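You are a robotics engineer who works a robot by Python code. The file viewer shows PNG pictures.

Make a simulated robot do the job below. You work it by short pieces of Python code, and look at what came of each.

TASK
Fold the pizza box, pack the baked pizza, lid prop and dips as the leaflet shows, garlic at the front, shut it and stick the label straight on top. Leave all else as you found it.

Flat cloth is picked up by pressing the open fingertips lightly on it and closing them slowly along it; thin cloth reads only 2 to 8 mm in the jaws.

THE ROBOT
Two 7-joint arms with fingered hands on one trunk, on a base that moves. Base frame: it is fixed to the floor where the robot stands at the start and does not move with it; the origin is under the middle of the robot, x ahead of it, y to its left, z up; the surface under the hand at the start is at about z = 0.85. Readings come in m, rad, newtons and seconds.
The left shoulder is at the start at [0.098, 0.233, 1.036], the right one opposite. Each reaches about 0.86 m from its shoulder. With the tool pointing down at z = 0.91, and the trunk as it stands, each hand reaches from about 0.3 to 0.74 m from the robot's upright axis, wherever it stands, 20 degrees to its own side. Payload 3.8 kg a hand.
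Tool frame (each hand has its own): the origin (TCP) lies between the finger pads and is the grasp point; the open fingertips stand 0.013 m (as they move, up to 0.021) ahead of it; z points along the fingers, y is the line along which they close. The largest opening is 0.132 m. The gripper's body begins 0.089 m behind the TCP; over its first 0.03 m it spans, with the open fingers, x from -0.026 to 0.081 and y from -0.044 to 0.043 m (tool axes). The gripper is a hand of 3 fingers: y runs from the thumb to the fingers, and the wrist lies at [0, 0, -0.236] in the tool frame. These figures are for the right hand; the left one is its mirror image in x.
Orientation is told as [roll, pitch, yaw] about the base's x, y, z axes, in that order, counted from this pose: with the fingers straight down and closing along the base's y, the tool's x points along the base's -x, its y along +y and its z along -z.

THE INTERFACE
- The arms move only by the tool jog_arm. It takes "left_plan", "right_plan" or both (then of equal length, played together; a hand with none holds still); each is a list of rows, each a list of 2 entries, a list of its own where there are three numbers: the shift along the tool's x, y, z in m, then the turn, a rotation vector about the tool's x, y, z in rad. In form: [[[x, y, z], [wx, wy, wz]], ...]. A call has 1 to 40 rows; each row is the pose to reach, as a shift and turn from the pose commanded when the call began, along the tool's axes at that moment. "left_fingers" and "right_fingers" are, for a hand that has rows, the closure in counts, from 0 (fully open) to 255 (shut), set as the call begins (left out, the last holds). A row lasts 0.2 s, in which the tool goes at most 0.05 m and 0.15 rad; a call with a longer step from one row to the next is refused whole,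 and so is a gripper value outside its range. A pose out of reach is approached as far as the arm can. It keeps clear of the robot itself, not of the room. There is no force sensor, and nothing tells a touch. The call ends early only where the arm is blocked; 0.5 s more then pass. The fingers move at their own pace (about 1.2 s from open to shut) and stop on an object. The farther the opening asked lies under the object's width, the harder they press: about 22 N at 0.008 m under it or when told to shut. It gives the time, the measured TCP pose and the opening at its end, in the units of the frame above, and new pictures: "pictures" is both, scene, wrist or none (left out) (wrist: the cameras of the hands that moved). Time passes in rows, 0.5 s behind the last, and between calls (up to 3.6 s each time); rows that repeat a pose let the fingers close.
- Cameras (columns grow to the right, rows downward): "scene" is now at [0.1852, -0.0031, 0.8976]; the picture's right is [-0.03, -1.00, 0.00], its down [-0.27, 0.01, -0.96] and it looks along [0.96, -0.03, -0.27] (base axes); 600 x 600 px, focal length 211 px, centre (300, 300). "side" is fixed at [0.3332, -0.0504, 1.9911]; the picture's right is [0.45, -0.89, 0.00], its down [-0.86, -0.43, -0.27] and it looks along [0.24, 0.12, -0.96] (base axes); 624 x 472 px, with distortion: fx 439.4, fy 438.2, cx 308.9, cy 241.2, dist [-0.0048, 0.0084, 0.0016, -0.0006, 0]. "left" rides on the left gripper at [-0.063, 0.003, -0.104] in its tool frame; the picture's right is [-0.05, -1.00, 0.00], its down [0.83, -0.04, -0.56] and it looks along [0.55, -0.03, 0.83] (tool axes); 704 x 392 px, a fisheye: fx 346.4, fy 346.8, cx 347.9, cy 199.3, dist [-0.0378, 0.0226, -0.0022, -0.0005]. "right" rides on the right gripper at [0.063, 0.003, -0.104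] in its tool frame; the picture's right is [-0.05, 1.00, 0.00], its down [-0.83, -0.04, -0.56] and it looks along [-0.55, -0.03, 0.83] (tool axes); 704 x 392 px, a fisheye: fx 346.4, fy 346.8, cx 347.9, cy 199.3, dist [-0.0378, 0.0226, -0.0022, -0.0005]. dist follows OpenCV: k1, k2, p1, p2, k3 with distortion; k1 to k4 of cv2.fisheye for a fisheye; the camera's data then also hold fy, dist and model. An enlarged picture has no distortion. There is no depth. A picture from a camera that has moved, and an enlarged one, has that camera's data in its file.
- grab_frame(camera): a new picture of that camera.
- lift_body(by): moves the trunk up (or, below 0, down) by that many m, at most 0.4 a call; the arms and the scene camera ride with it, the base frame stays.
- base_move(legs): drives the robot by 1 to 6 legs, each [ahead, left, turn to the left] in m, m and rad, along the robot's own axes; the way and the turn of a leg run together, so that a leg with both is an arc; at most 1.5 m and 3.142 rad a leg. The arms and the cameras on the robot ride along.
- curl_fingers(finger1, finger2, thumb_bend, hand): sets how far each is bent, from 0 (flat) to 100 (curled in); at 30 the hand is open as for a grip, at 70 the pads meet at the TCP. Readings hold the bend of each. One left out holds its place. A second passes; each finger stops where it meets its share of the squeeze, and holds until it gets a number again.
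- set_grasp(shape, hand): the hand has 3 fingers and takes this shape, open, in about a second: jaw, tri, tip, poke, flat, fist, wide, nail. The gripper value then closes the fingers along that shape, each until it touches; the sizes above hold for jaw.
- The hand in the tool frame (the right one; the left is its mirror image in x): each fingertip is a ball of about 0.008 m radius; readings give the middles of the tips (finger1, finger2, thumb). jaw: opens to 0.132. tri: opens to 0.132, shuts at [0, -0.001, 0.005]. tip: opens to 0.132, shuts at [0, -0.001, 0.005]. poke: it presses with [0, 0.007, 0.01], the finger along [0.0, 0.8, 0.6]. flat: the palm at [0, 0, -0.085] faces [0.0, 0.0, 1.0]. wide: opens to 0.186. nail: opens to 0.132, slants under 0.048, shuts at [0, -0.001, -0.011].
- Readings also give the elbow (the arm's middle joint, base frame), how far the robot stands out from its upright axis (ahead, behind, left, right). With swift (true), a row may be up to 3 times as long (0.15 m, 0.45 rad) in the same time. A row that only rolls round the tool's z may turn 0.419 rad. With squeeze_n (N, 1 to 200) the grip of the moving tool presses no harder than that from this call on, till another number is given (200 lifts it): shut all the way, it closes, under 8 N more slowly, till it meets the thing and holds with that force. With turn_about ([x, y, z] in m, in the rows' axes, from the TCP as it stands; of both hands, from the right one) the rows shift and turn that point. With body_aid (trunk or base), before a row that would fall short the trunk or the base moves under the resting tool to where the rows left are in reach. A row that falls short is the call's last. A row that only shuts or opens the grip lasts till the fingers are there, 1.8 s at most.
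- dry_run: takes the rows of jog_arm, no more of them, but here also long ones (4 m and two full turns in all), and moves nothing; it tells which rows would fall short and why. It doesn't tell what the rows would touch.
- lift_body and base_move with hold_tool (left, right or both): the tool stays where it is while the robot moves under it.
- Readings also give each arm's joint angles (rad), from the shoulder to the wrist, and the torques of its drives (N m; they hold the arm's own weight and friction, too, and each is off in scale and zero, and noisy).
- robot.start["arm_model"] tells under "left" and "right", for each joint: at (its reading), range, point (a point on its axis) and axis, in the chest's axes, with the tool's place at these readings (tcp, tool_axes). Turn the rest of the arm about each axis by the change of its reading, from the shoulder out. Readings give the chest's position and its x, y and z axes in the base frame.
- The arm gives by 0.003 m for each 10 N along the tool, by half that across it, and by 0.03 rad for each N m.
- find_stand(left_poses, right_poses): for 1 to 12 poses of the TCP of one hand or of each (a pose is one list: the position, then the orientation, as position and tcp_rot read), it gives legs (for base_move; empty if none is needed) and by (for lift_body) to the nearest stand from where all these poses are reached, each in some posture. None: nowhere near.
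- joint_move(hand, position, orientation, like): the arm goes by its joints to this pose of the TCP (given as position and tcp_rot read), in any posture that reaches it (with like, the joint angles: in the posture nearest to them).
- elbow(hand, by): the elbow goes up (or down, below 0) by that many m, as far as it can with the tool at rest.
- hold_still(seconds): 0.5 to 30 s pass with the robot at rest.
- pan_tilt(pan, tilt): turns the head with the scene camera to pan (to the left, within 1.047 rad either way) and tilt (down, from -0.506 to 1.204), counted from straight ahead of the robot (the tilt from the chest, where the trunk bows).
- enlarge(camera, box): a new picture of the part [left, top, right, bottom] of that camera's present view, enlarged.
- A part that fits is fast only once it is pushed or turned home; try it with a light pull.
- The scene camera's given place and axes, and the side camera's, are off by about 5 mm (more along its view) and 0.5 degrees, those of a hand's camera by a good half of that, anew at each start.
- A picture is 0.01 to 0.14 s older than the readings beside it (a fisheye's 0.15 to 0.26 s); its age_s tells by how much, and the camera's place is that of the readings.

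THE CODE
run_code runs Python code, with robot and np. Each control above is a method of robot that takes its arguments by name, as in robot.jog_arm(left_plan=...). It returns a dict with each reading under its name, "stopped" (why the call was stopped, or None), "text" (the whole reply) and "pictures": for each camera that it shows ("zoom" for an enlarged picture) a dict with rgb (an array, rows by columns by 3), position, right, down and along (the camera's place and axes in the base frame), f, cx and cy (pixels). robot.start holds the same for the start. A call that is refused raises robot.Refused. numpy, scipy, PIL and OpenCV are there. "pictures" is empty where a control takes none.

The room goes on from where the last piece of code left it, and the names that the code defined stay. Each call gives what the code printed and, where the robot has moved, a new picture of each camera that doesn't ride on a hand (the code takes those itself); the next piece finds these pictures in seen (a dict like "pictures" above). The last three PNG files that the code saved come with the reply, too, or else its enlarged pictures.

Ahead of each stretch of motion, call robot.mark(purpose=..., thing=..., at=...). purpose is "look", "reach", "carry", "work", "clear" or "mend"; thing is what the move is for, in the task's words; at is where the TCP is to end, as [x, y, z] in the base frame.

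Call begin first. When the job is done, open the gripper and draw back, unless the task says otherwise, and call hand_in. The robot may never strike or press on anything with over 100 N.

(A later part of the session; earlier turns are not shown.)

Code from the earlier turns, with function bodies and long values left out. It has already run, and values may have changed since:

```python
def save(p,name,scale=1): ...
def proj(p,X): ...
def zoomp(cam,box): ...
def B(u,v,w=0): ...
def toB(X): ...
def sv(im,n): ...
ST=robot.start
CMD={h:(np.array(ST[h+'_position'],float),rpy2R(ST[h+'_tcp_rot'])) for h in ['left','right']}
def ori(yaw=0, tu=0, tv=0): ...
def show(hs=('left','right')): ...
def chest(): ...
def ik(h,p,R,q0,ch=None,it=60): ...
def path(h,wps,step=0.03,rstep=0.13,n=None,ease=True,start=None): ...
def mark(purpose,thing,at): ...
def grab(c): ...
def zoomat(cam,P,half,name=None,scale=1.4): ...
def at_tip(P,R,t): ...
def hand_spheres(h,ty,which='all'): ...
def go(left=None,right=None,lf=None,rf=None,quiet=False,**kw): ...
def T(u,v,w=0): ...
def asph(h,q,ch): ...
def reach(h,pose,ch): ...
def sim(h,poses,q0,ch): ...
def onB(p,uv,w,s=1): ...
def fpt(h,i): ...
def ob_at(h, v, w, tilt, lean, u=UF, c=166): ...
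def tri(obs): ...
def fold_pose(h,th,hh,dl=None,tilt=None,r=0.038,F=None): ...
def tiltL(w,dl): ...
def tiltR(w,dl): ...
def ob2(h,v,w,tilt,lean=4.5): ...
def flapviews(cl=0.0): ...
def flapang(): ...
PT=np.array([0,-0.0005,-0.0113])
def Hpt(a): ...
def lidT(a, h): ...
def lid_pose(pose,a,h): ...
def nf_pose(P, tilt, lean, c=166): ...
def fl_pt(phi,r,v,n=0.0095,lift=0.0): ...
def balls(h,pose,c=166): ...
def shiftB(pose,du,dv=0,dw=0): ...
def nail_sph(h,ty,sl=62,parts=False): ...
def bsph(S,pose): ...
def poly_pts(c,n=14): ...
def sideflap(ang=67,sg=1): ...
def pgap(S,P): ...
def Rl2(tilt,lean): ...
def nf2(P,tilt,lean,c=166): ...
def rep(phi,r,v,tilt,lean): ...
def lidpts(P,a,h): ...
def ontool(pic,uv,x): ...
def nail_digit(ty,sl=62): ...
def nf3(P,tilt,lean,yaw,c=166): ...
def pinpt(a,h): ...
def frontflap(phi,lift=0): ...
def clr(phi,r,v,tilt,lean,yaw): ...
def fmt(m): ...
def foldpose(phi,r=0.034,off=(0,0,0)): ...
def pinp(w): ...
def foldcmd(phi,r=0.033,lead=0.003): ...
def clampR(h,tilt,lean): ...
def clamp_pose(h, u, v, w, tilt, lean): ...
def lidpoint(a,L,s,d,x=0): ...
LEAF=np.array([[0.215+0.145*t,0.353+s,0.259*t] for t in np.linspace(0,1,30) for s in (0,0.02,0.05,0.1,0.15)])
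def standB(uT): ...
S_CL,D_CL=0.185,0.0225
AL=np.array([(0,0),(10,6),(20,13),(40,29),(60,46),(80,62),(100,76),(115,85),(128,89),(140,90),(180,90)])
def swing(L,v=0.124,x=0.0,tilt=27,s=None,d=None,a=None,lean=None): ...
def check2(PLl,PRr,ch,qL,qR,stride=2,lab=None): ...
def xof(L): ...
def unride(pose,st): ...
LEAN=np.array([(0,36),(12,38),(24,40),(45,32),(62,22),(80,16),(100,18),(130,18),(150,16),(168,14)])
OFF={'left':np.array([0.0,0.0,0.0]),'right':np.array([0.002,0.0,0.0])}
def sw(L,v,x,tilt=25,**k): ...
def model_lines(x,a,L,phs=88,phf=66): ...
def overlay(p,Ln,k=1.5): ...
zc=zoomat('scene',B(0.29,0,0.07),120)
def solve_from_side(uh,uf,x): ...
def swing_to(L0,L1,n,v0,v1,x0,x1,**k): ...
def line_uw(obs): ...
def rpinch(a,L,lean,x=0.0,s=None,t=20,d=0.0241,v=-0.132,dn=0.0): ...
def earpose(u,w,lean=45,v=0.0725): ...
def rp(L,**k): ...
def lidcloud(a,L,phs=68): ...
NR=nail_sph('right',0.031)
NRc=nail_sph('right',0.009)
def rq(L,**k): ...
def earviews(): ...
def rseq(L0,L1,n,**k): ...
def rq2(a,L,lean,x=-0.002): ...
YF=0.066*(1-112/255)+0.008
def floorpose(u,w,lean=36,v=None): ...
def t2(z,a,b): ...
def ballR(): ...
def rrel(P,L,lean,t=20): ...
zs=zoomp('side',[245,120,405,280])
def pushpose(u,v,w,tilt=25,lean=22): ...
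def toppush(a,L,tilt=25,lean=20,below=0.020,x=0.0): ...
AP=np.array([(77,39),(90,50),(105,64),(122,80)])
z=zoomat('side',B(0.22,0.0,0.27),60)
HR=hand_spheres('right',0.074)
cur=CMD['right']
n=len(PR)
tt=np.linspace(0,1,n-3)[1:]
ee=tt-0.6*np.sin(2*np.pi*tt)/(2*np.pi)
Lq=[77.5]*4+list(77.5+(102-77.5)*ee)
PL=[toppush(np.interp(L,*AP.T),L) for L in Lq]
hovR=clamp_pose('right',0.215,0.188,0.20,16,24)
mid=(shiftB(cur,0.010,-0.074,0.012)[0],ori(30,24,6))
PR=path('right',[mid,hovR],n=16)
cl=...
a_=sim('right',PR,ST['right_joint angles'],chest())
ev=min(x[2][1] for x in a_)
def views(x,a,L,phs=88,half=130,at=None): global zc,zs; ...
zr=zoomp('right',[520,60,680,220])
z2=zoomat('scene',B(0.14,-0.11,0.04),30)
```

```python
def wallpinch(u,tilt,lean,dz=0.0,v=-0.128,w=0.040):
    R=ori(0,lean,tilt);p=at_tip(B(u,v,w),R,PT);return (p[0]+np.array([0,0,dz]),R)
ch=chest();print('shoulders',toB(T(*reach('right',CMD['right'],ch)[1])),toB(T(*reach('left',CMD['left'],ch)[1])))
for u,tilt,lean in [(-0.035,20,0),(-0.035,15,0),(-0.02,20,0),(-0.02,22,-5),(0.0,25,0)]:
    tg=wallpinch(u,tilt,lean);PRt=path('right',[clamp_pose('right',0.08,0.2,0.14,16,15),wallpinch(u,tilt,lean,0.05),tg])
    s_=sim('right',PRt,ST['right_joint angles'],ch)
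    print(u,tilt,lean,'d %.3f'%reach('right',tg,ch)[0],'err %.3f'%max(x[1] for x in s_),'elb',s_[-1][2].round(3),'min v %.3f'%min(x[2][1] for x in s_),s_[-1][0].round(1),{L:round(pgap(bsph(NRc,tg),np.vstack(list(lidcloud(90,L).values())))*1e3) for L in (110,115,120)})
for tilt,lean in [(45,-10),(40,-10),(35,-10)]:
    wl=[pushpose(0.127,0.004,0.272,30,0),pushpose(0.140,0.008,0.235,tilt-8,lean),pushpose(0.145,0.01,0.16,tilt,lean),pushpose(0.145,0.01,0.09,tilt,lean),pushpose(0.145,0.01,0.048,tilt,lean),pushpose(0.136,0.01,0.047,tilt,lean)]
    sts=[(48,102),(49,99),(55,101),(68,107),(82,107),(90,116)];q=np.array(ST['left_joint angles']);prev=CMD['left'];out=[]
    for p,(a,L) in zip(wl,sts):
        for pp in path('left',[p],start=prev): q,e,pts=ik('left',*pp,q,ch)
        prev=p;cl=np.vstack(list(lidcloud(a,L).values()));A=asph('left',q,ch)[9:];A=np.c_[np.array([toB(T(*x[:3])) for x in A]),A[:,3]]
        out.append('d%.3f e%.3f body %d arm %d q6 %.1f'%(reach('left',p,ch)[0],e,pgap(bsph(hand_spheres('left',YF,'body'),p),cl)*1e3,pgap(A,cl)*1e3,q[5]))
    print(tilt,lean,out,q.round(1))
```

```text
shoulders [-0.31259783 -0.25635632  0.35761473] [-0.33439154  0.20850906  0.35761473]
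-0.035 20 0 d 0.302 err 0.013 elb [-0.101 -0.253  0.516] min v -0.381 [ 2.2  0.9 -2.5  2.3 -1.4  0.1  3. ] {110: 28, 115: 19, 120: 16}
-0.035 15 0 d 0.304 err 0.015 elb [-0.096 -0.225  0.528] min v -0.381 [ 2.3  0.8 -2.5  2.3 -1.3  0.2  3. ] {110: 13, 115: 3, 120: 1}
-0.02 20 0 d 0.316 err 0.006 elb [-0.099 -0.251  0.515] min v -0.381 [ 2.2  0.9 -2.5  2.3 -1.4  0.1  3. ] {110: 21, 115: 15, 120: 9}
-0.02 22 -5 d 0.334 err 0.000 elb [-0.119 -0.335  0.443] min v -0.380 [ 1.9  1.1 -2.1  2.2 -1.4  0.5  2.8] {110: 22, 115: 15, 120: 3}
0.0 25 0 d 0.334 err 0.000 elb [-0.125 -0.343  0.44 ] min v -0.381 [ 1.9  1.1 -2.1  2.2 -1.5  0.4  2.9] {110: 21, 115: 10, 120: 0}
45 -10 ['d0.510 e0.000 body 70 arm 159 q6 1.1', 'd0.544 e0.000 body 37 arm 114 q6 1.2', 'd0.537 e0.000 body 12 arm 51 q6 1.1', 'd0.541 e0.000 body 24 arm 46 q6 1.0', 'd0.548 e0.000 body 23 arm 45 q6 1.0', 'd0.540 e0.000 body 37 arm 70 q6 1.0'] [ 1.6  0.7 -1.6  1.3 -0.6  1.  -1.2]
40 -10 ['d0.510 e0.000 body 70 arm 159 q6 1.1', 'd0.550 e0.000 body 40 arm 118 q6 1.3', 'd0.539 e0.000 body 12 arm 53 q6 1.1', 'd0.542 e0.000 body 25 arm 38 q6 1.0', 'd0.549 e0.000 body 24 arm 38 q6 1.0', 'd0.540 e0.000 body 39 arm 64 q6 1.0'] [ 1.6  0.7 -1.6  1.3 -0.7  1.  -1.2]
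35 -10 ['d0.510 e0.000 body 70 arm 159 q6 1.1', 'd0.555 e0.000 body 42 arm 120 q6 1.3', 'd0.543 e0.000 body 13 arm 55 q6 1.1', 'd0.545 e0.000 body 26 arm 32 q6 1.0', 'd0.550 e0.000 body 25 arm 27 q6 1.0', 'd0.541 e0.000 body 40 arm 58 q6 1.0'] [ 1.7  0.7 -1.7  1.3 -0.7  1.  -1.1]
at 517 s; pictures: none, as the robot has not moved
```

```python
import inspect
print(AL, LEAN, S_CL, D_CL, OFF, PT, YF)
views(0,48,103,68)
```

```text
[[  0   0]
 [ 10   6]
 [ 20  13]
 [ 40  29]
 [ 60  46]
 [ 80  62]
 [100  76]
 [115  85]
 [128  89]
 [140  90]
 [180  90]] [[  0  36]
 [ 12  38]
 [ 24  40]
 [ 45  32]
 [ 62  22]
 [ 80  16]
 [100  18]
 [130  18]
 [150  16]
 [168  14]] 0.185 0.0225 {'left': array([0., 0., 0.]), 'right': array([0.002, 0.   , 0.   ])} [ 0.     -0.0005 -0.0113] 0.045011764705882355
at 517 s; pictures: a.png, b.png, c.png
```

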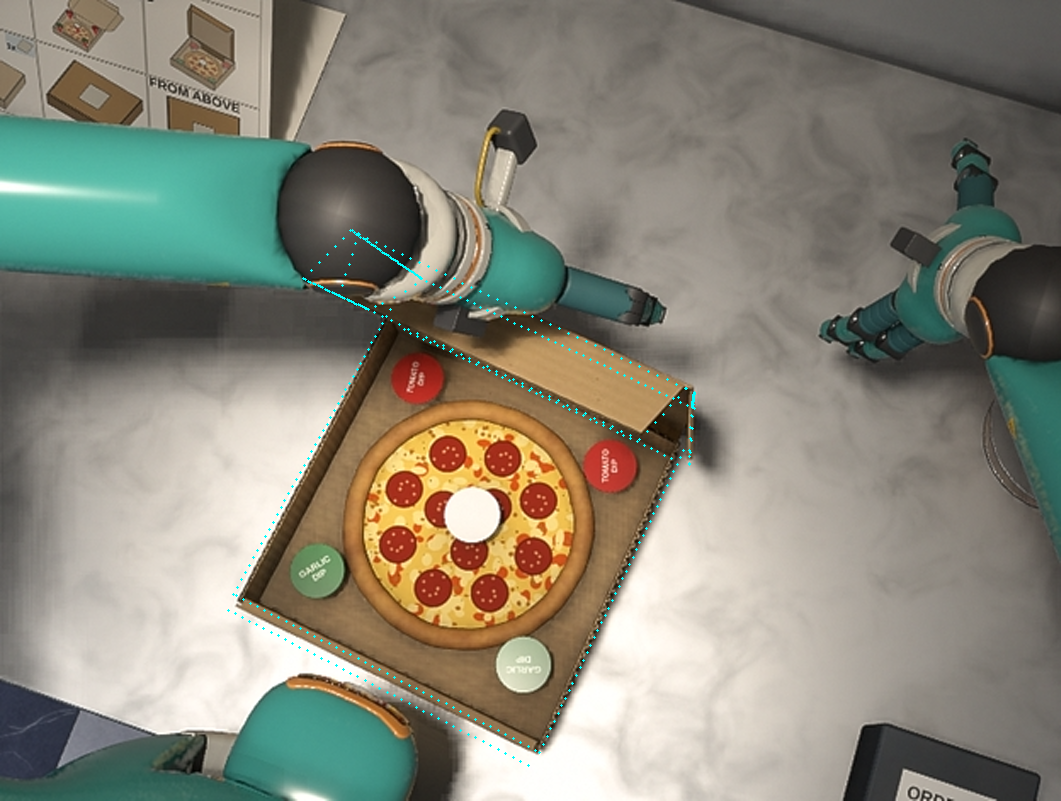

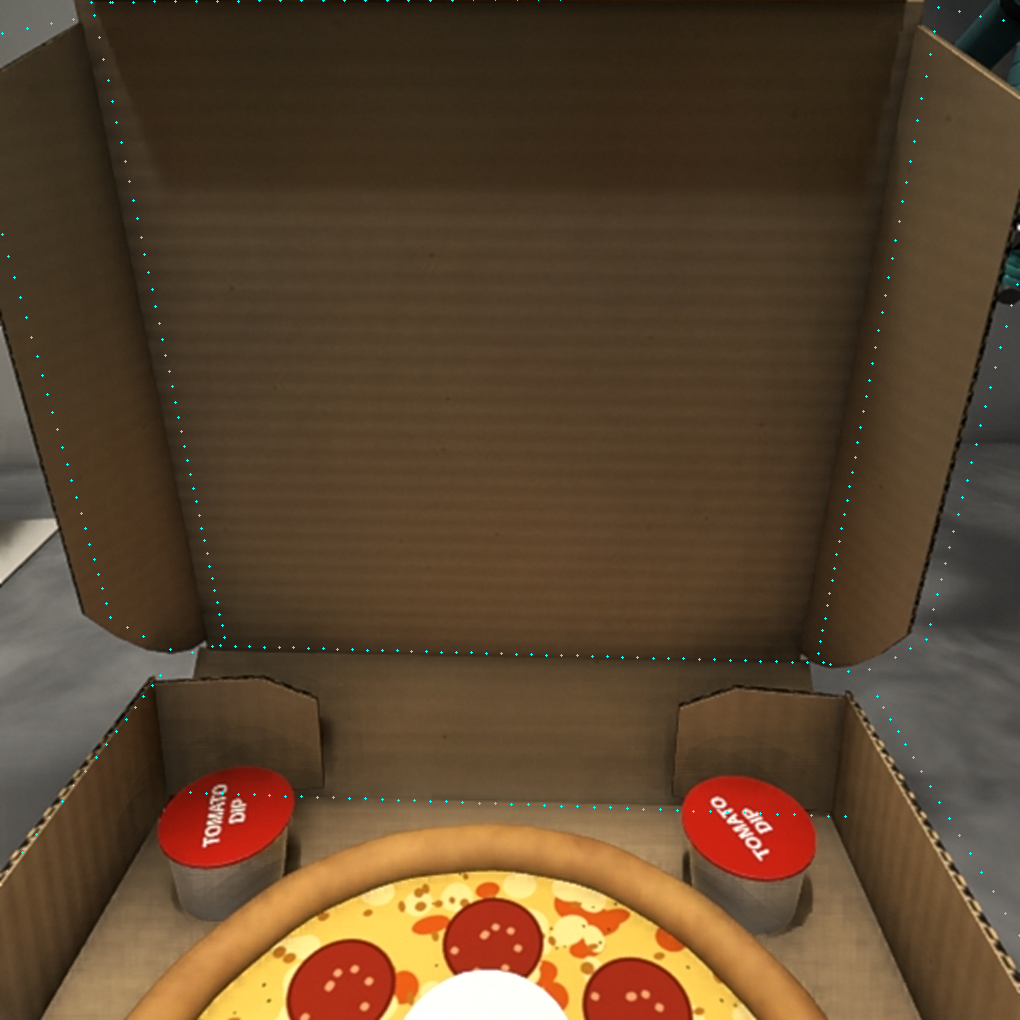

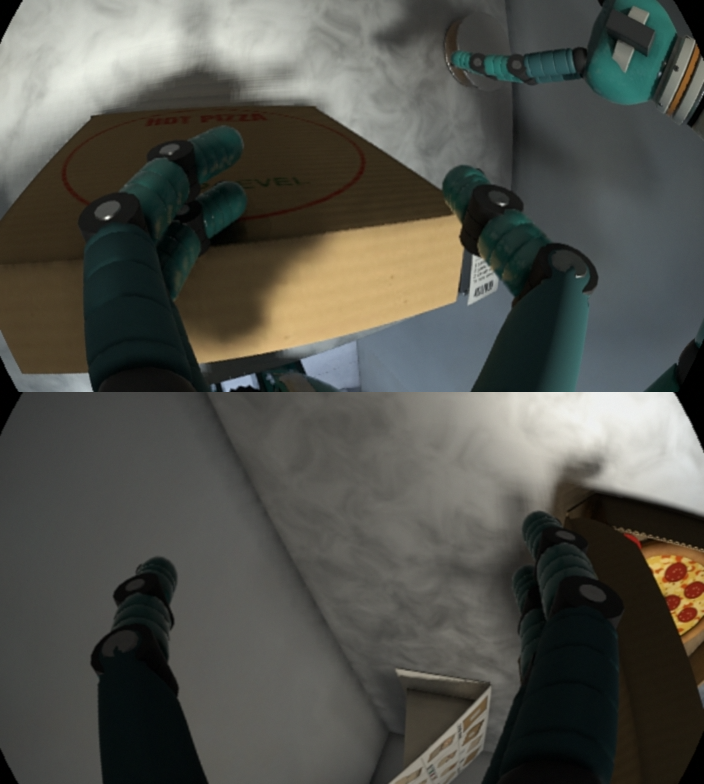

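```python
ch=chest()
qL=np.array(ST['left']['joints']) if 'joints' in ST.get('left',{}) else None
print([k for k in ST.keys()])
```

```text
['stopped', 'text', 'time', 'left_position', 'left_tcp_rot', 'left_gripper_width', 'left_shape', 'left_bend', 'left_fingertips', 'left_joint angles', 'left_joint torques', 'left_elbow', 'right_position', 'right_tcp_rot', 'right_gripper_width', 'right_shape', 'right_bend', 'right_fingertips', 'right_joint angles', 'right_joint torques', 'right_elbow', 'trunk travel left (down, up)', 'robot x, y, heading', 'stands out', 'chest position', 'chest axes', 'head pan, tilt', 'pictures', 'arm_model', "left joints allow a turn about the tool's z of", "right joints allow a turn about the tool's z of", 'cut short']
at 517 s; pictures: none, as the robot has not moved
```

```python
ch=chest()
qL=np.array(ST['left_joint angles']);qR=np.array(ST['right_joint angles'])
WP=wallpinch(-0.02,22,-5)
PRr=path('right',[clamp_pose('right',0.08,0.2,0.14,16,15),wallpinch(-0.02,22,-5,0.05),wallpinch(-0.02,22,-5,0.015),WP],step=0.03,rstep=0.13)
a=sim('right',PRr,qR,ch)
LC=np.vstack(list(lidcloud(48,103).values()))
HRo=nail_sph('right',0.03)
for i in range(0,len(PRr),2):
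    S=bsph(HRo,PRr[i]);A=asph('right',a[i][0],ch)
    print(i,toB(PRr[i][0]).round(3),'e%.3f'%a[i][1],a[i][2].round(2),a[i][0].round(1),'lid %.3f'%pgap(S,LC),'minv %.3f'%(A[3:,1]-A[3:,3]).min())
print(len(PRr))
qR1=a[-1][0]
for vv in (0.01,-0.02):
    print('v',vv)
    W=[(pushpose(0.127,0.004,0.272,30,0),52,104),(pushpose(0.140,(vv+0.004)/2,0.235,36,-10),55,102),(pushpose(0.145,vv,0.16,42,-10),62,100),(pushpose(0.145,vv,0.09,44,-10),68,102),(pushpose(0.145,vv,0.048,44,-10),78,108),(pushpose(0.136,vv,0.047,44,-10),90,116)]
    q=qL
    for ps,aa,LL in W:
        for _ in range(2): q,e,pts=ik('left',ps[0],ps[1],q,ch)
        A=asph('left',q,ch);AB=np.c_[np.array([toB(T(*x[:3])) for x in A]),A[:,3]]
        LCc=np.vstack(list(lidcloud(aa,LL).values()))
        NS=nail_sph('left',YF,parts=True)
        print('e%.3f d%.3f'%(e,reach('left',ps,ch)[0]),q.round(1),'arm-lid %.3f'%pgap(AB[3:],LCc),'body-lid %.3f'%pgap(bsph(NS['body'],ps),LCc),'thumb %.3f'%pgap(bsph(NS['thumb'],ps),LCc),'leaf %.3f'%pgap(A[3:],LEAF))
```

```text
0 [ 0.26  -0.212  0.219] e0.000 [-0.14 -0.34  0.47] [ 2.   1.2 -1.8  1.6 -1.2  0.9  0.8] lid 0.095 minv -0.400
2 [ 0.218 -0.216  0.196] e0.000 [-0.16 -0.36  0.47] [ 2.   1.3 -1.9  1.7 -1.3  0.9  0.9] lid 0.080 minv -0.417
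4 [ 0.177 -0.218  0.173] e0.000 [-0.18 -0.37  0.47] [ 2.   1.3 -1.9  1.9 -1.3  0.9  0.9] lid 0.066 minv -0.430
6 [ 0.14  -0.218  0.155] e0.000 [-0.19 -0.38  0.47] [ 2.   1.4 -1.9  2.  -1.3  0.9  1. ] lid 0.056 minv -0.437
8 [ 0.102 -0.208  0.142] e0.000 [-0.19 -0.38  0.47] [ 2.   1.4 -2.   2.1 -1.3  0.9  1.4] lid 0.045 minv -0.437
10 [ 0.063 -0.189  0.132] e0.000 [-0.18 -0.37  0.48] [ 2.1  1.3 -2.   2.2 -1.3  0.9  1.7] lid 0.034 minv -0.431
12 [ 0.029 -0.166  0.124] e0.000 [-0.17 -0.36  0.48] [ 2.1  1.3 -2.   2.2 -1.3  0.8  2. ] lid 0.026 minv -0.422
14 [ 0.002 -0.145  0.114] e0.000 [-0.16 -0.35  0.48] [ 2.1  1.3 -2.   2.3 -1.3  0.8  2.3] lid 0.032 minv -0.413
16 [-0.014 -0.13   0.101] e0.000 [-0.15 -0.35  0.48] [ 2.1  1.2 -2.   2.3 -1.3  0.7  2.6] lid 0.041 minv -0.406
18 [-0.021 -0.124  0.086] e0.000 [-0.14 -0.35  0.47] [ 2.   1.2 -2.1  2.3 -1.3  0.6  2.7] lid 0.049 minv -0.405
20 [-0.021 -0.123  0.051] e0.000 [-0.13 -0.34  0.45] [ 2.   1.1 -2.1  2.2 -1.3  0.6  2.8] lid 0.051 minv -0.399
22
v 0.01
e0.000 d0.510 [ 2.1  0.8 -1.7  1.4 -0.7  1.1 -0.7] arm-lid 0.163 body-lid 0.073 thumb 0.047 leaf 0.333
e0.000 d0.546 [ 2.   0.8 -1.6  1.2 -0.6  1.2 -1. ] arm-lid 0.116 body-lid 0.051 thumb 0.038 leaf 0.262
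e0.000 d0.538 [ 1.8  0.8 -1.6  1.3 -0.6  1.1 -1.1] arm-lid 0.050 body-lid 0.013 thumb 0.027 leaf 0.197
e0.000 d0.541 [ 1.7  0.7 -1.6  1.3 -0.6  1.  -1.2] arm-lid 0.030 body-lid 0.011 thumb 0.024 leaf 0.164
e0.000 d0.548 [ 1.6  0.7 -1.6  1.2 -0.6  1.  -1.2] arm-lid 0.044 body-lid 0.022 thumb 0.029 leaf 0.151
e0.000 d0.540 [ 1.6  0.7 -1.6  1.3 -0.6  1.  -1.2] arm-lid 0.070 body-lid 0.038 thumb 0.038 leaf 0.155
v -0.02
e0.000 d0.510 [ 2.1  0.8 -1.7  1.4 -0.7  1.1 -0.7] arm-lid 0.163 body-lid 0.073 thumb 0.047 leaf 0.333
e0.000 d0.549 [ 2.   0.7 -1.6  1.2 -0.6  1.2 -0.9] arm-lid 0.114 body-lid 0.051 thumb 0.038 leaf 0.271
e0.000 d0.543 [ 1.8  0.7 -1.6  1.2 -0.6  1.1 -1.1] arm-lid 0.039 body-lid 0.013 thumb 0.027 leaf 0.218
e0.000 d0.546 [ 1.7  0.7 -1.6  1.2 -0.6  1.  -1.2] arm-lid 0.011 body-lid 0.011 thumb 0.024 leaf 0.187
e0.000 d0.553 [ 1.6  0.6 -1.6  1.2 -0.6  1.  -1.2] arm-lid 0.026 body-lid 0.022 thumb 0.029 leaf 0.173
e0.000 d0.544 [ 1.6  0.7 -1.6  1.2 -0.6  0.9 -1.2] arm-lid 0.053 body-lid 0.038 thumb 0.038 leaf 0.176
at 517 s; pictures: none, as the robot has not moved
```

```python
WP=wallpinch(-0.02,22,-5)
PRr=path('right',[clamp_pose('right',0.08,0.2,0.14,16,15),wallpinch(-0.02,22,-5,0.055),wallpinch(-0.02,22,-5,0.028)],step=0.035,rstep=0.135)
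mark('reach','pizza box (right wall, to hold the box)',WP[0])
r=go(right=PRr,rf=190,pictures='wrist')
views(0,48,103,68,at=(0.0,-0.1,0.06),half=110)
```

```text
right B [ -21.7 -125.6   57.8] err [-0.7 -2.3  0.1] roterr [-0.1  0.2 -0.2] w 0.0331 elb [ -64. -439.  462.] q [ 2.    1.16 -2.12  2.26 -1.32  0.55  2.78]
    tips(B) [[-32.8, -106.2, 78.7], [-8.3, -106.3, 76.2], [-21.3, -154.3, 59.5]] tq [11.61, 2.15, 5.19, -0.42, 0.15, -0.22, 0.0]
at 522 s; pictures: scene, side, a.png, b.png, c.png
```

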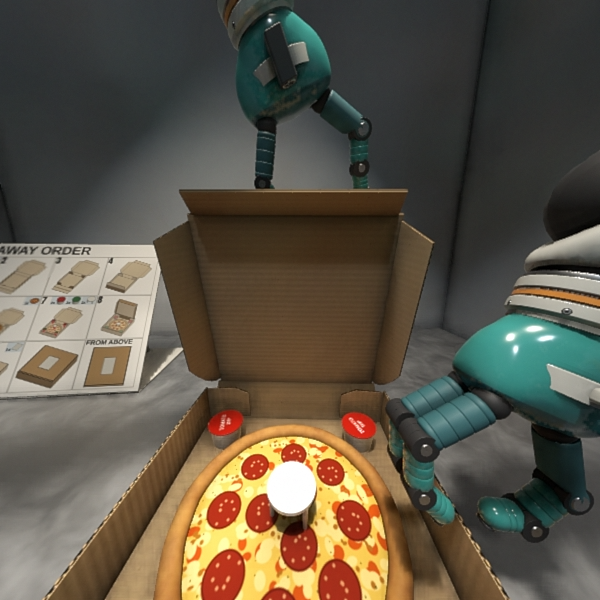

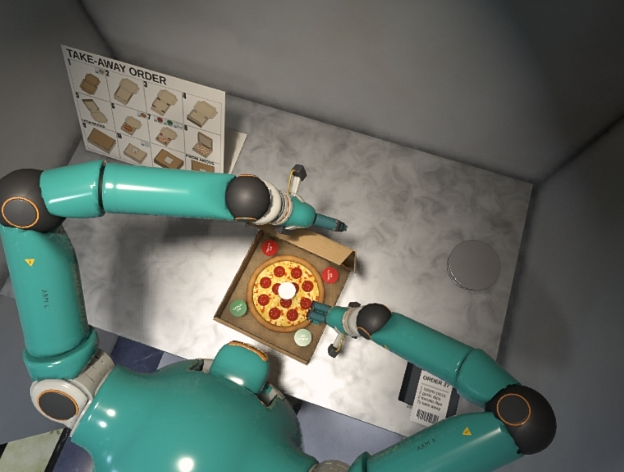

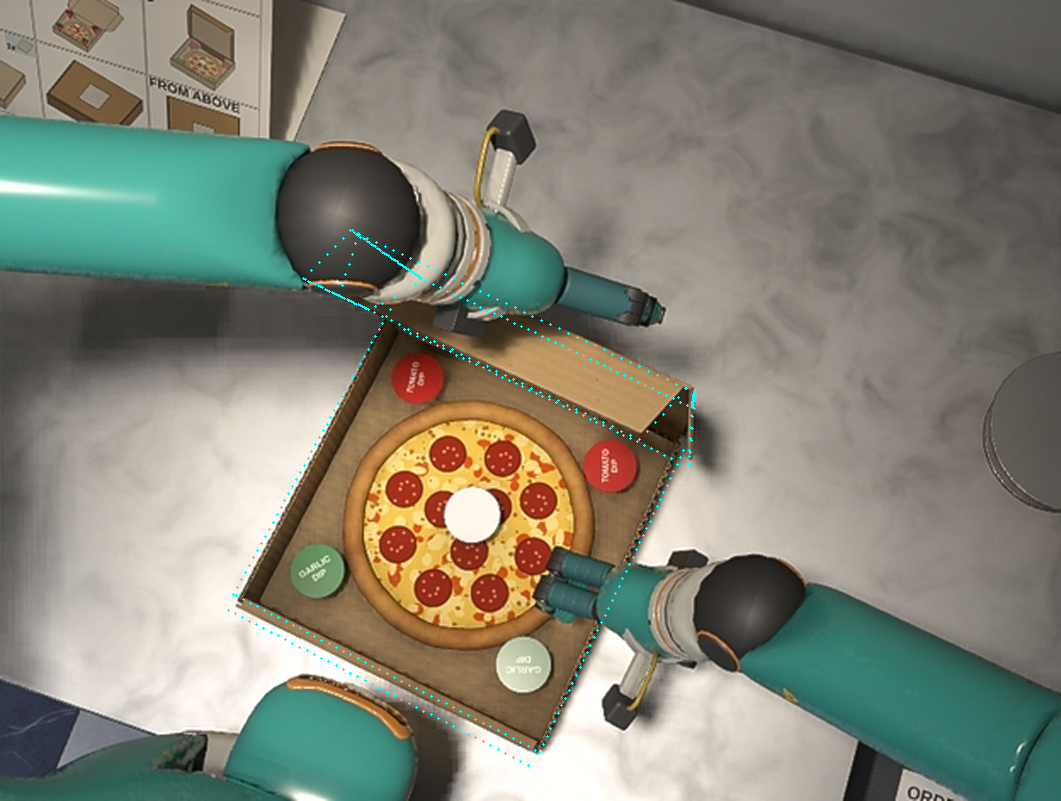

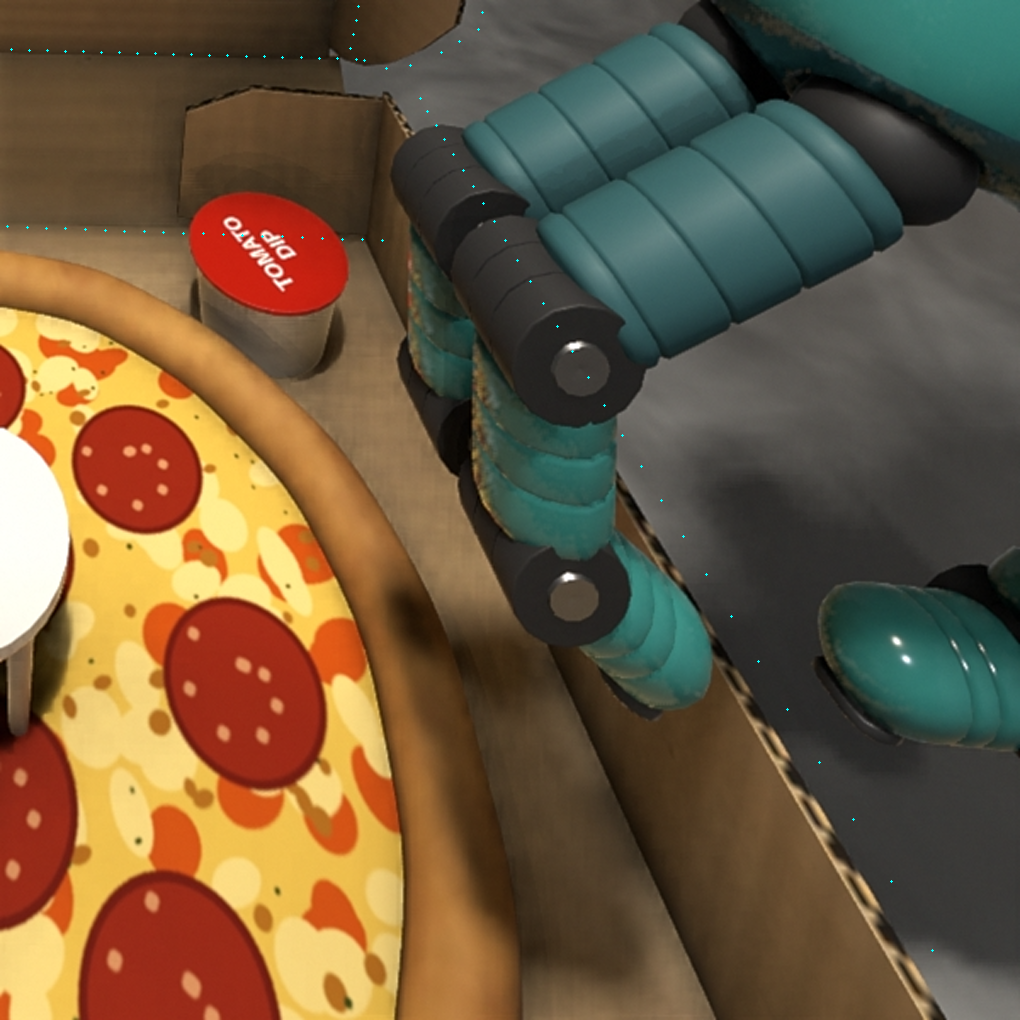

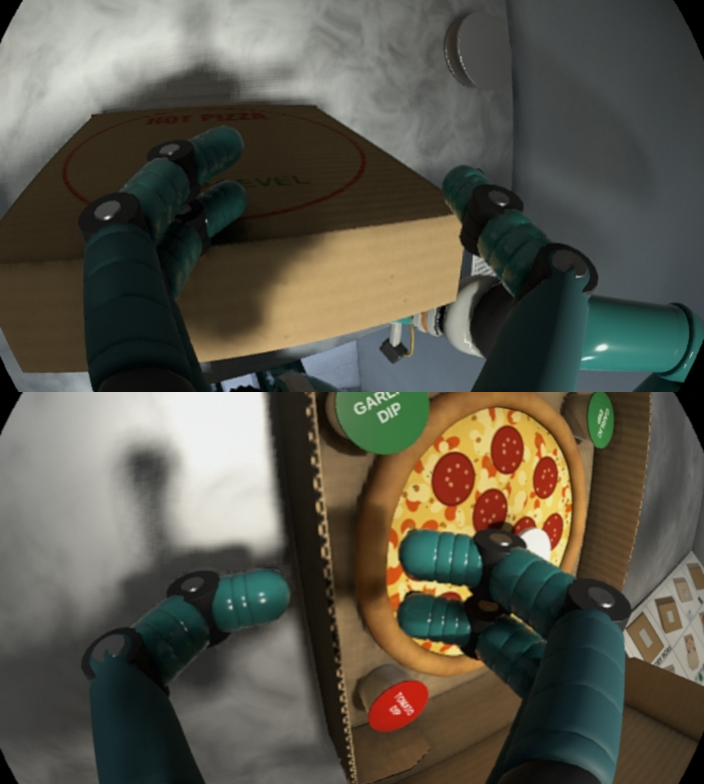

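```python
pr=grab('right')
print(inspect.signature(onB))
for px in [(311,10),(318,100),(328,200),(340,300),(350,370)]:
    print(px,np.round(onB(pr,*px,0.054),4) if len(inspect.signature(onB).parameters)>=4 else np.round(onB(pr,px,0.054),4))
z=zoomp('right',[230,60,490,340]);save(z,'a.png',1.0)
```

```text
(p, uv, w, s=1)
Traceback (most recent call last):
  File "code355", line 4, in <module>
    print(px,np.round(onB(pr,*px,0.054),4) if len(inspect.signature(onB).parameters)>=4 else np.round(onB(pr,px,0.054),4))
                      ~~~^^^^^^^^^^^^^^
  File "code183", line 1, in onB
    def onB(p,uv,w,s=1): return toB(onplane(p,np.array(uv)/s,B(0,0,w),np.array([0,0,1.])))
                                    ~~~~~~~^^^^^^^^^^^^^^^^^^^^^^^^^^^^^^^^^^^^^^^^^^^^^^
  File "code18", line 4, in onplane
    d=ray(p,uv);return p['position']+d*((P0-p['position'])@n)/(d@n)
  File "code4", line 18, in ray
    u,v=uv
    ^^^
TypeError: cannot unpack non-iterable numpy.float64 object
at 522 s; pictures: none, as the robot has not moved
```

```python
for px in [(311,10),(318,100),(328,200),(340,300),(350,370)]:
    print(px,np.round(onB(pr,px,0.054),4))
z=zoomp('right',[230,60,490,340]);save(z,'a.png',1.0)
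```

```text
(311, 10) [-0.0835 -0.1322  0.054 ]
(318, 100) [-0.0537 -0.1321  0.054 ]
(328, 200) [-0.0166 -0.1317  0.054 ]
(340, 300) [ 0.0351 -0.1308  0.054 ]
(350, 370) [ 0.0953 -0.1292  0.054 ]
at 522 s; pictures: a.png
```

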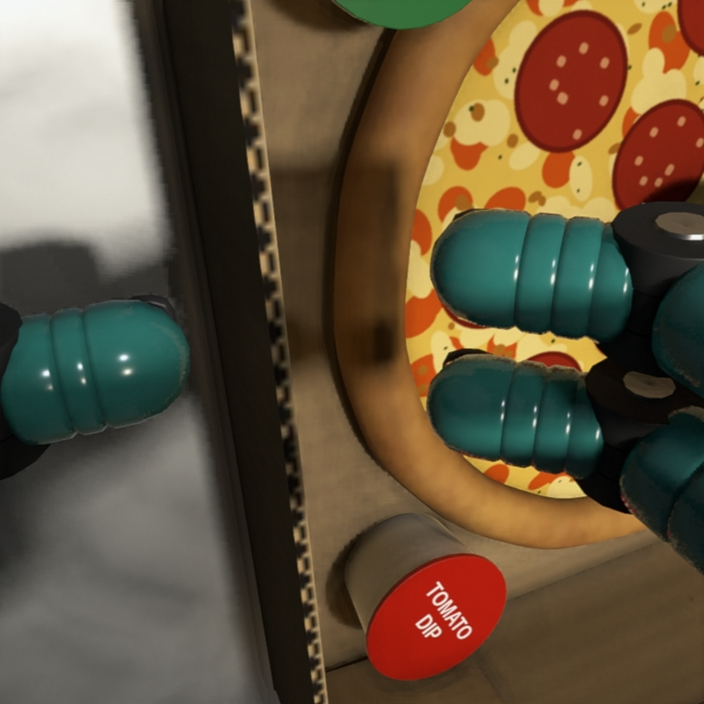

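```python
WP=wallpinch(-0.02,22,-5,0.0,-0.1275,0.037)
P=path('right',[WP],n=3)
go(right=P,quiet=True)
r=go(right=[WP]*3,rf=253)
views(0,48,103,68,at=(0.0,-0.1,0.06),half=110)
```

```text
right B [ -21.7 -124.9   26.4] err [-0.7 -2.1 -0.3] roterr [-0.2  0.2 -0.3] w 0.0 elb [ -48. -427.  448.] q [ 1.94  1.09 -2.17  2.22 -1.4   0.48  2.82]
    tips(B) [[-32.2, -123.5, 40.3], [-8.8, -122.9, 38.9], [-20.8, -138.6, 34.1]] tq [12.32, 2.2, 4.56, -0.21, -0.06, -0.22, 0.01]
at 526 s; pictures: scene, side, a.png, b.png, c.png
```

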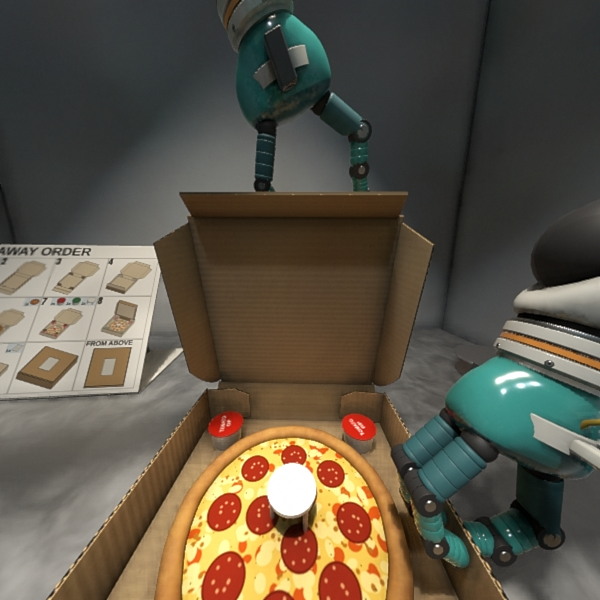

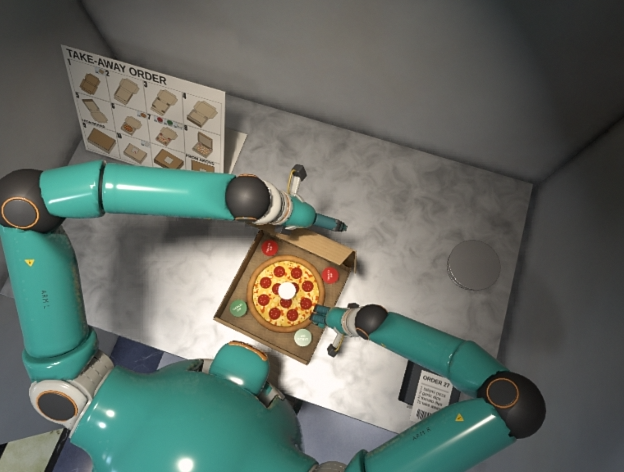

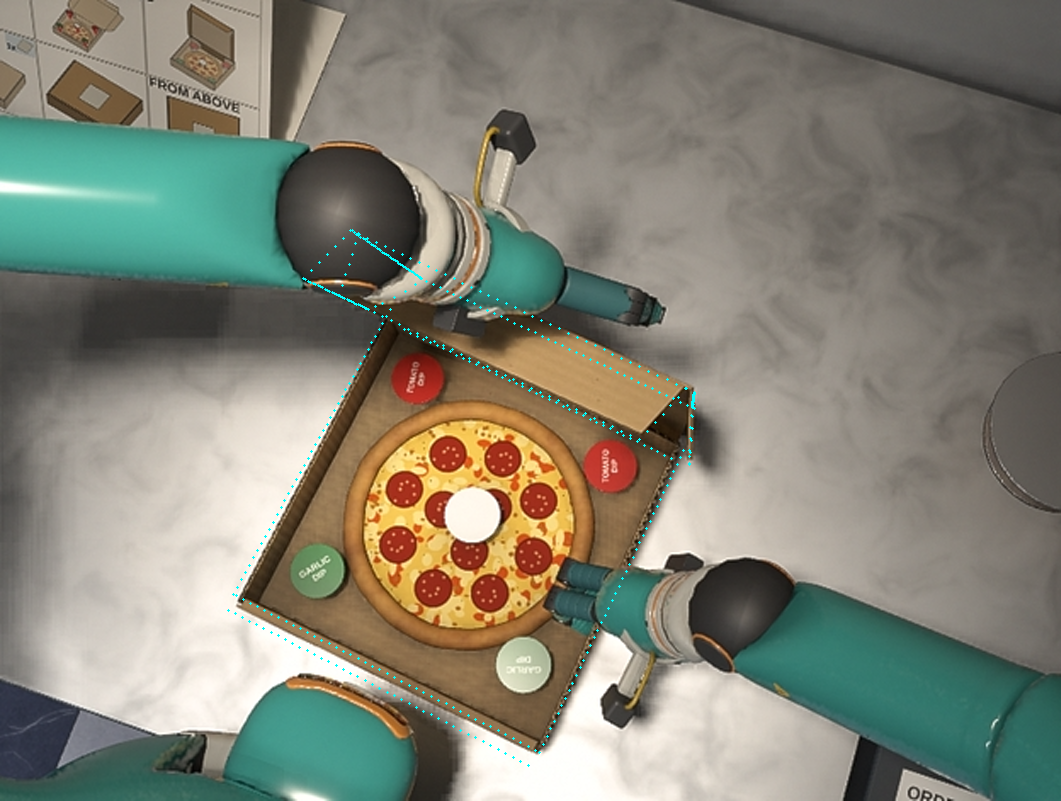

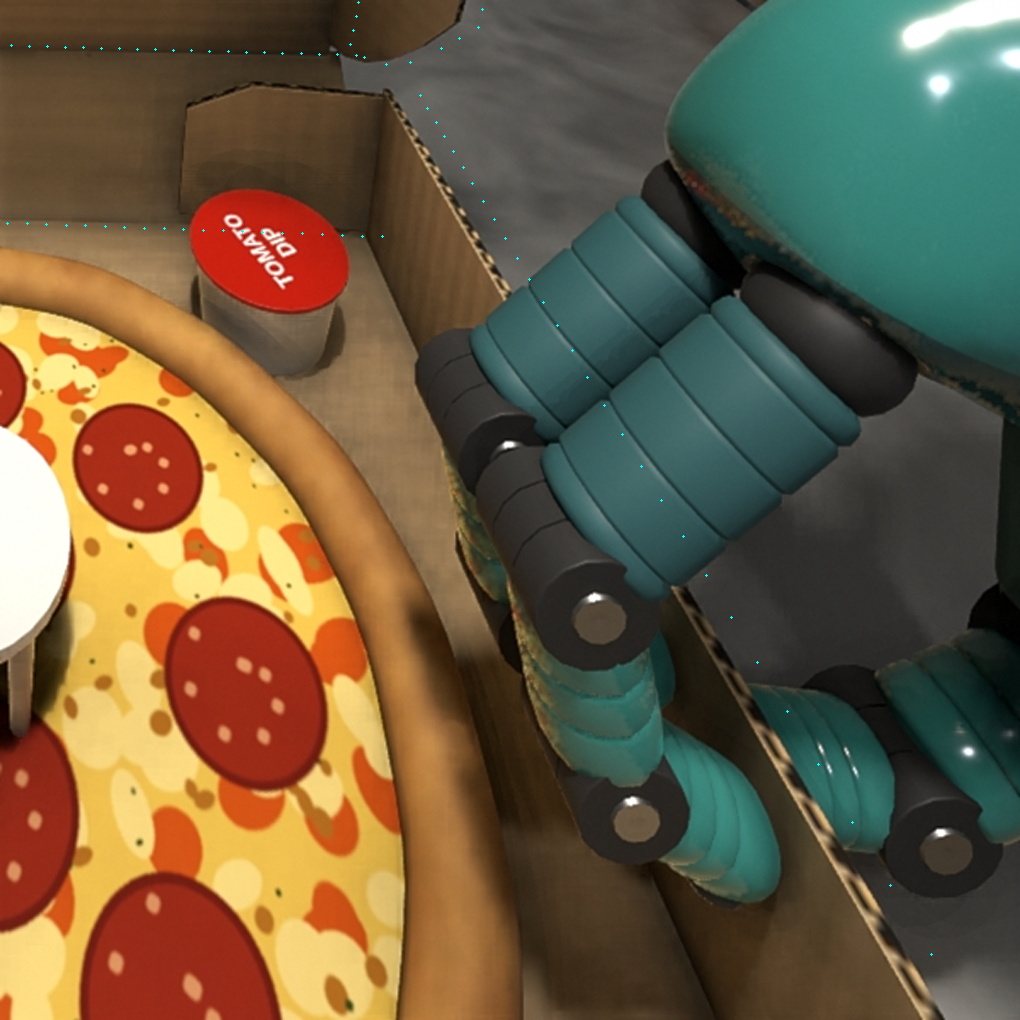

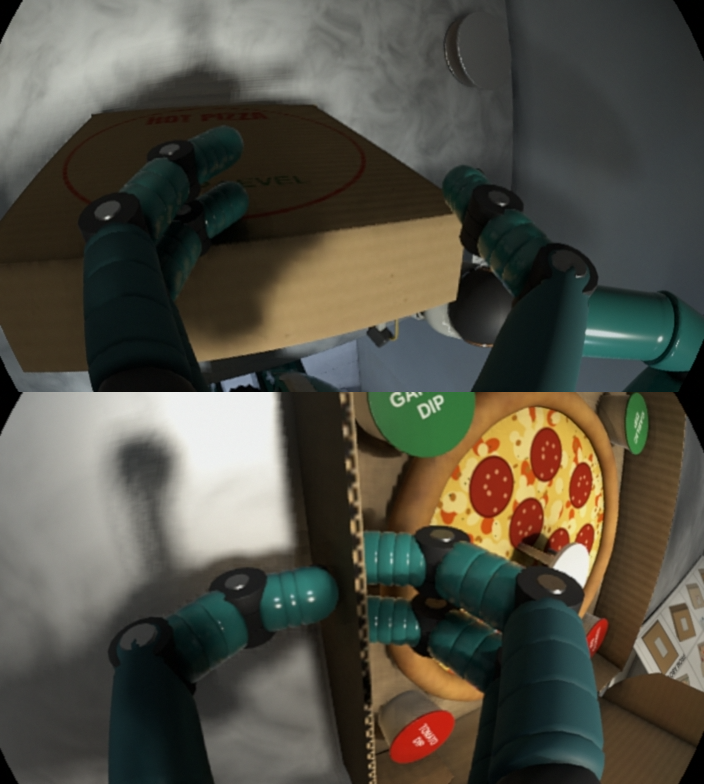

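```python
W=[pushpose(0.127,0.003,0.272,30,2),pushpose(0.139,0.002,0.235,36,-9),pushpose(0.145,0.0,0.16,42,-11),pushpose(0.147,0.0,0.11,44,-11)]
P=path('left',W,step=0.02,rstep=0.09)
print(len(P))
mark('work','pizza box (crease the back wall upright)',W[-1][0])
r=go(left=P)
views(0,62,103,68,at=(0.08,0,0.10),half=150)
```

```text
14
left B [160.3 -29.5 142.8] err [ 0.5  1.1 -0.4] roterr [ 0.1 -0.3 -0.5] w 0.0731 elb [-24. 313. 368.] q [ 1.69  0.72 -1.54  1.22 -0.61  1.07 -1.17]
    tips(B) [[172.2, -2.3, 106.4], [148.0, 0.7, 110.5], [159.0, -65.7, 172.2]] tq [18.46, 4.63, 3.66, 2.49, 0.07, 0.3, -0.09]
at 529 s; pictures: scene, side, a.png, b.png, c.png
```

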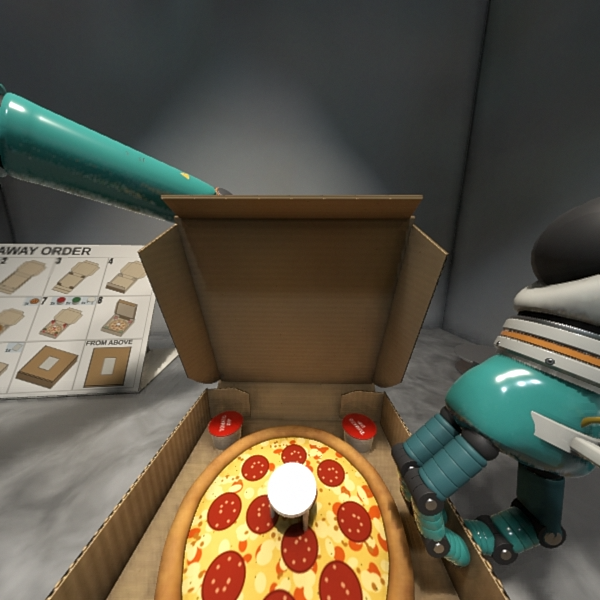

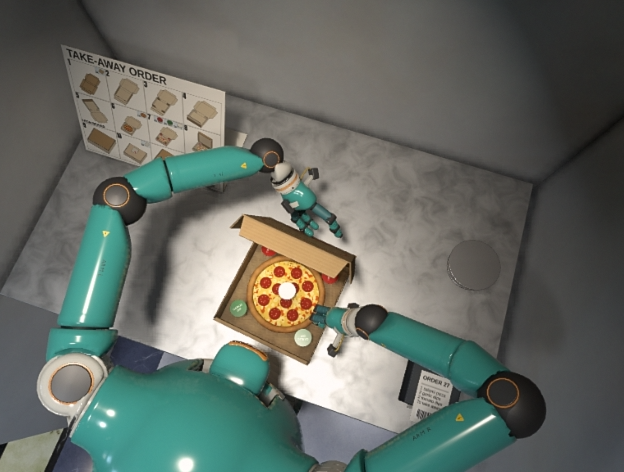

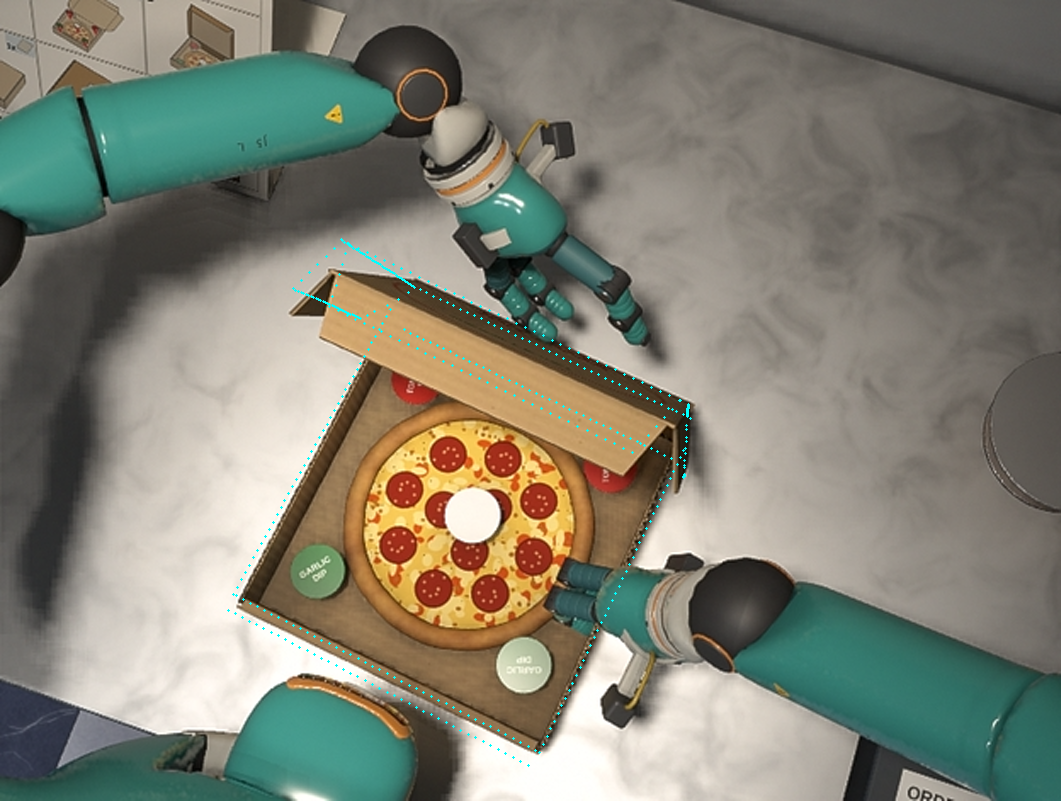

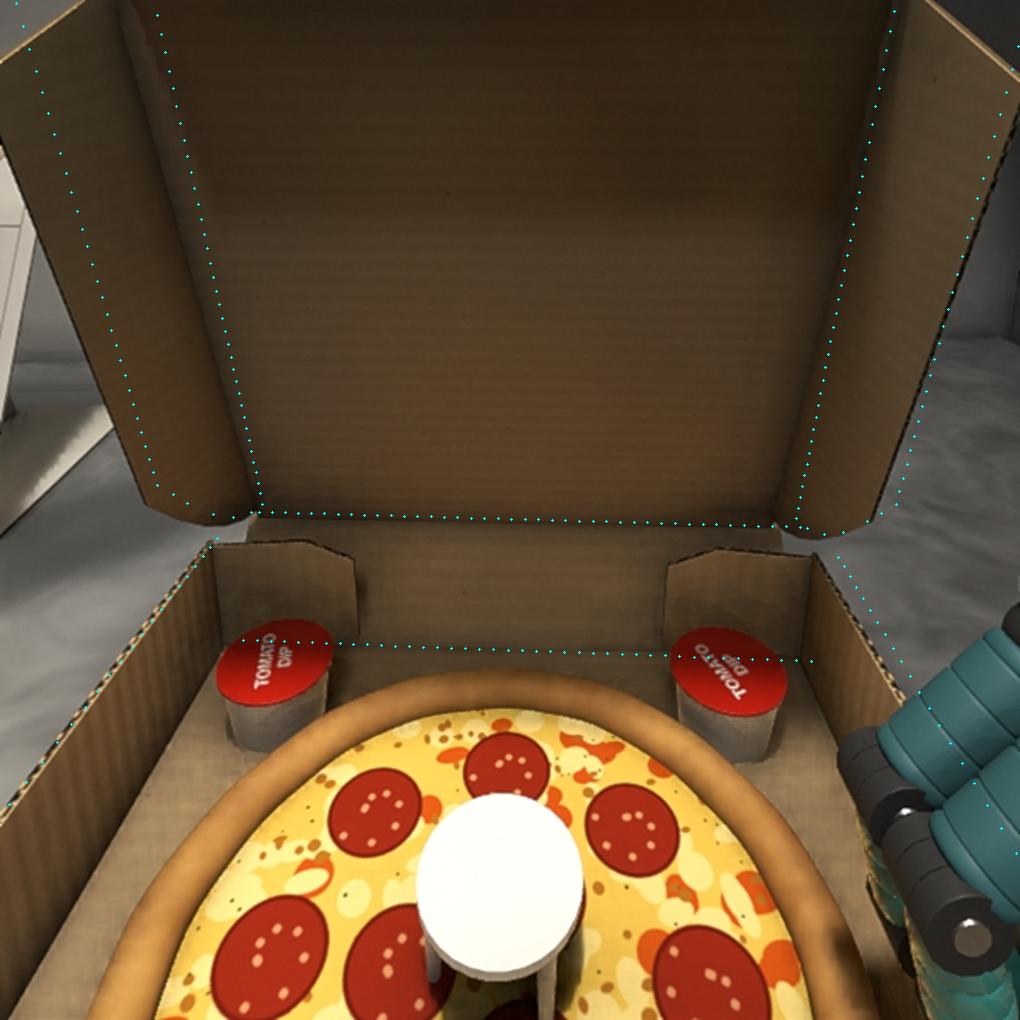

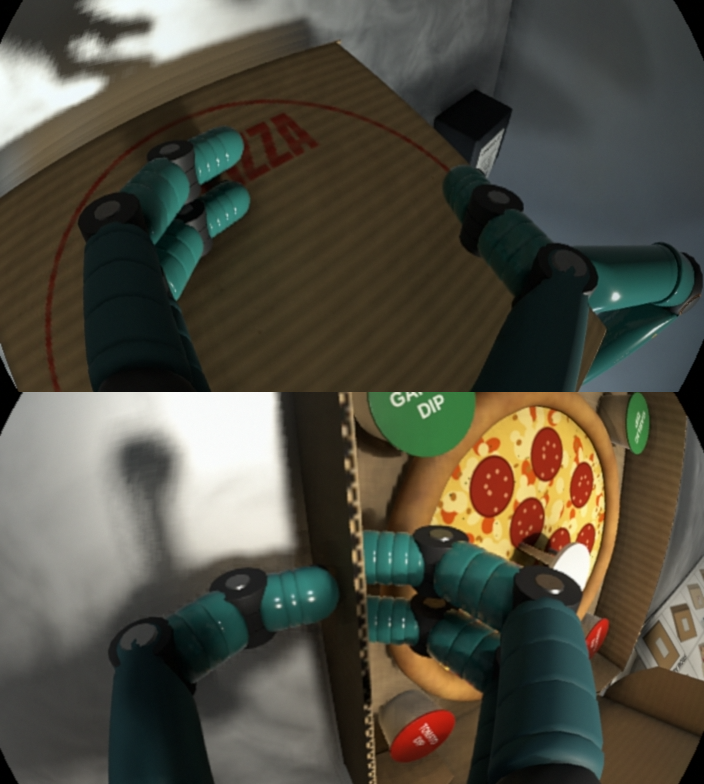

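```python
W=[pushpose(0.148,0.0,0.075,44,-11),pushpose(0.146,0.0,0.056,44,-11),pushpose(0.1425,0.0,0.046,44,-11)]
P=path('left',W,step=0.009,rstep=0.09)
print(len(P))
r=go(left=P);show(('right',))
views(0,80,110,68,at=(0.08,0,0.10),half=150)
```

```text
9
left B [164.  -25.8  86.8] err [8.8 4.7 7.6] roterr [ 0.5 -1.5 -0.4] w 0.0731 elb [-20. 312. 336.] q [ 1.62  0.68 -1.58  1.18 -0.63  1.01 -1.25]
    tips(B) [[176.6, 1.7, 50.8], [152.7, 0.6, 57.0], [162.1, -62.2, 115.9]] tq [9.43, -3.33, -1.65, 9.0, 0.43, 2.88, 0.23]
right B [ -25.  -126.8   27.2] err [-4.  -4.   0.5] roterr [-0.3  0.4 -0.1] w 0.0 elb [ -51. -429.  451.] q [ 1.94  1.1  -2.17  2.23 -1.4   0.48  2.82]
    tips(B) [[-35.4, -125.1, 41.0], [-12.0, -124.7, 39.6], [-23.5, -140.9, 35.7]] tq [12.9, 3.15, 6.98, -3.66, -0.73, -1.92, 0.04]
at 532 s; pictures: scene, side, a.png, b.png, c.png
```

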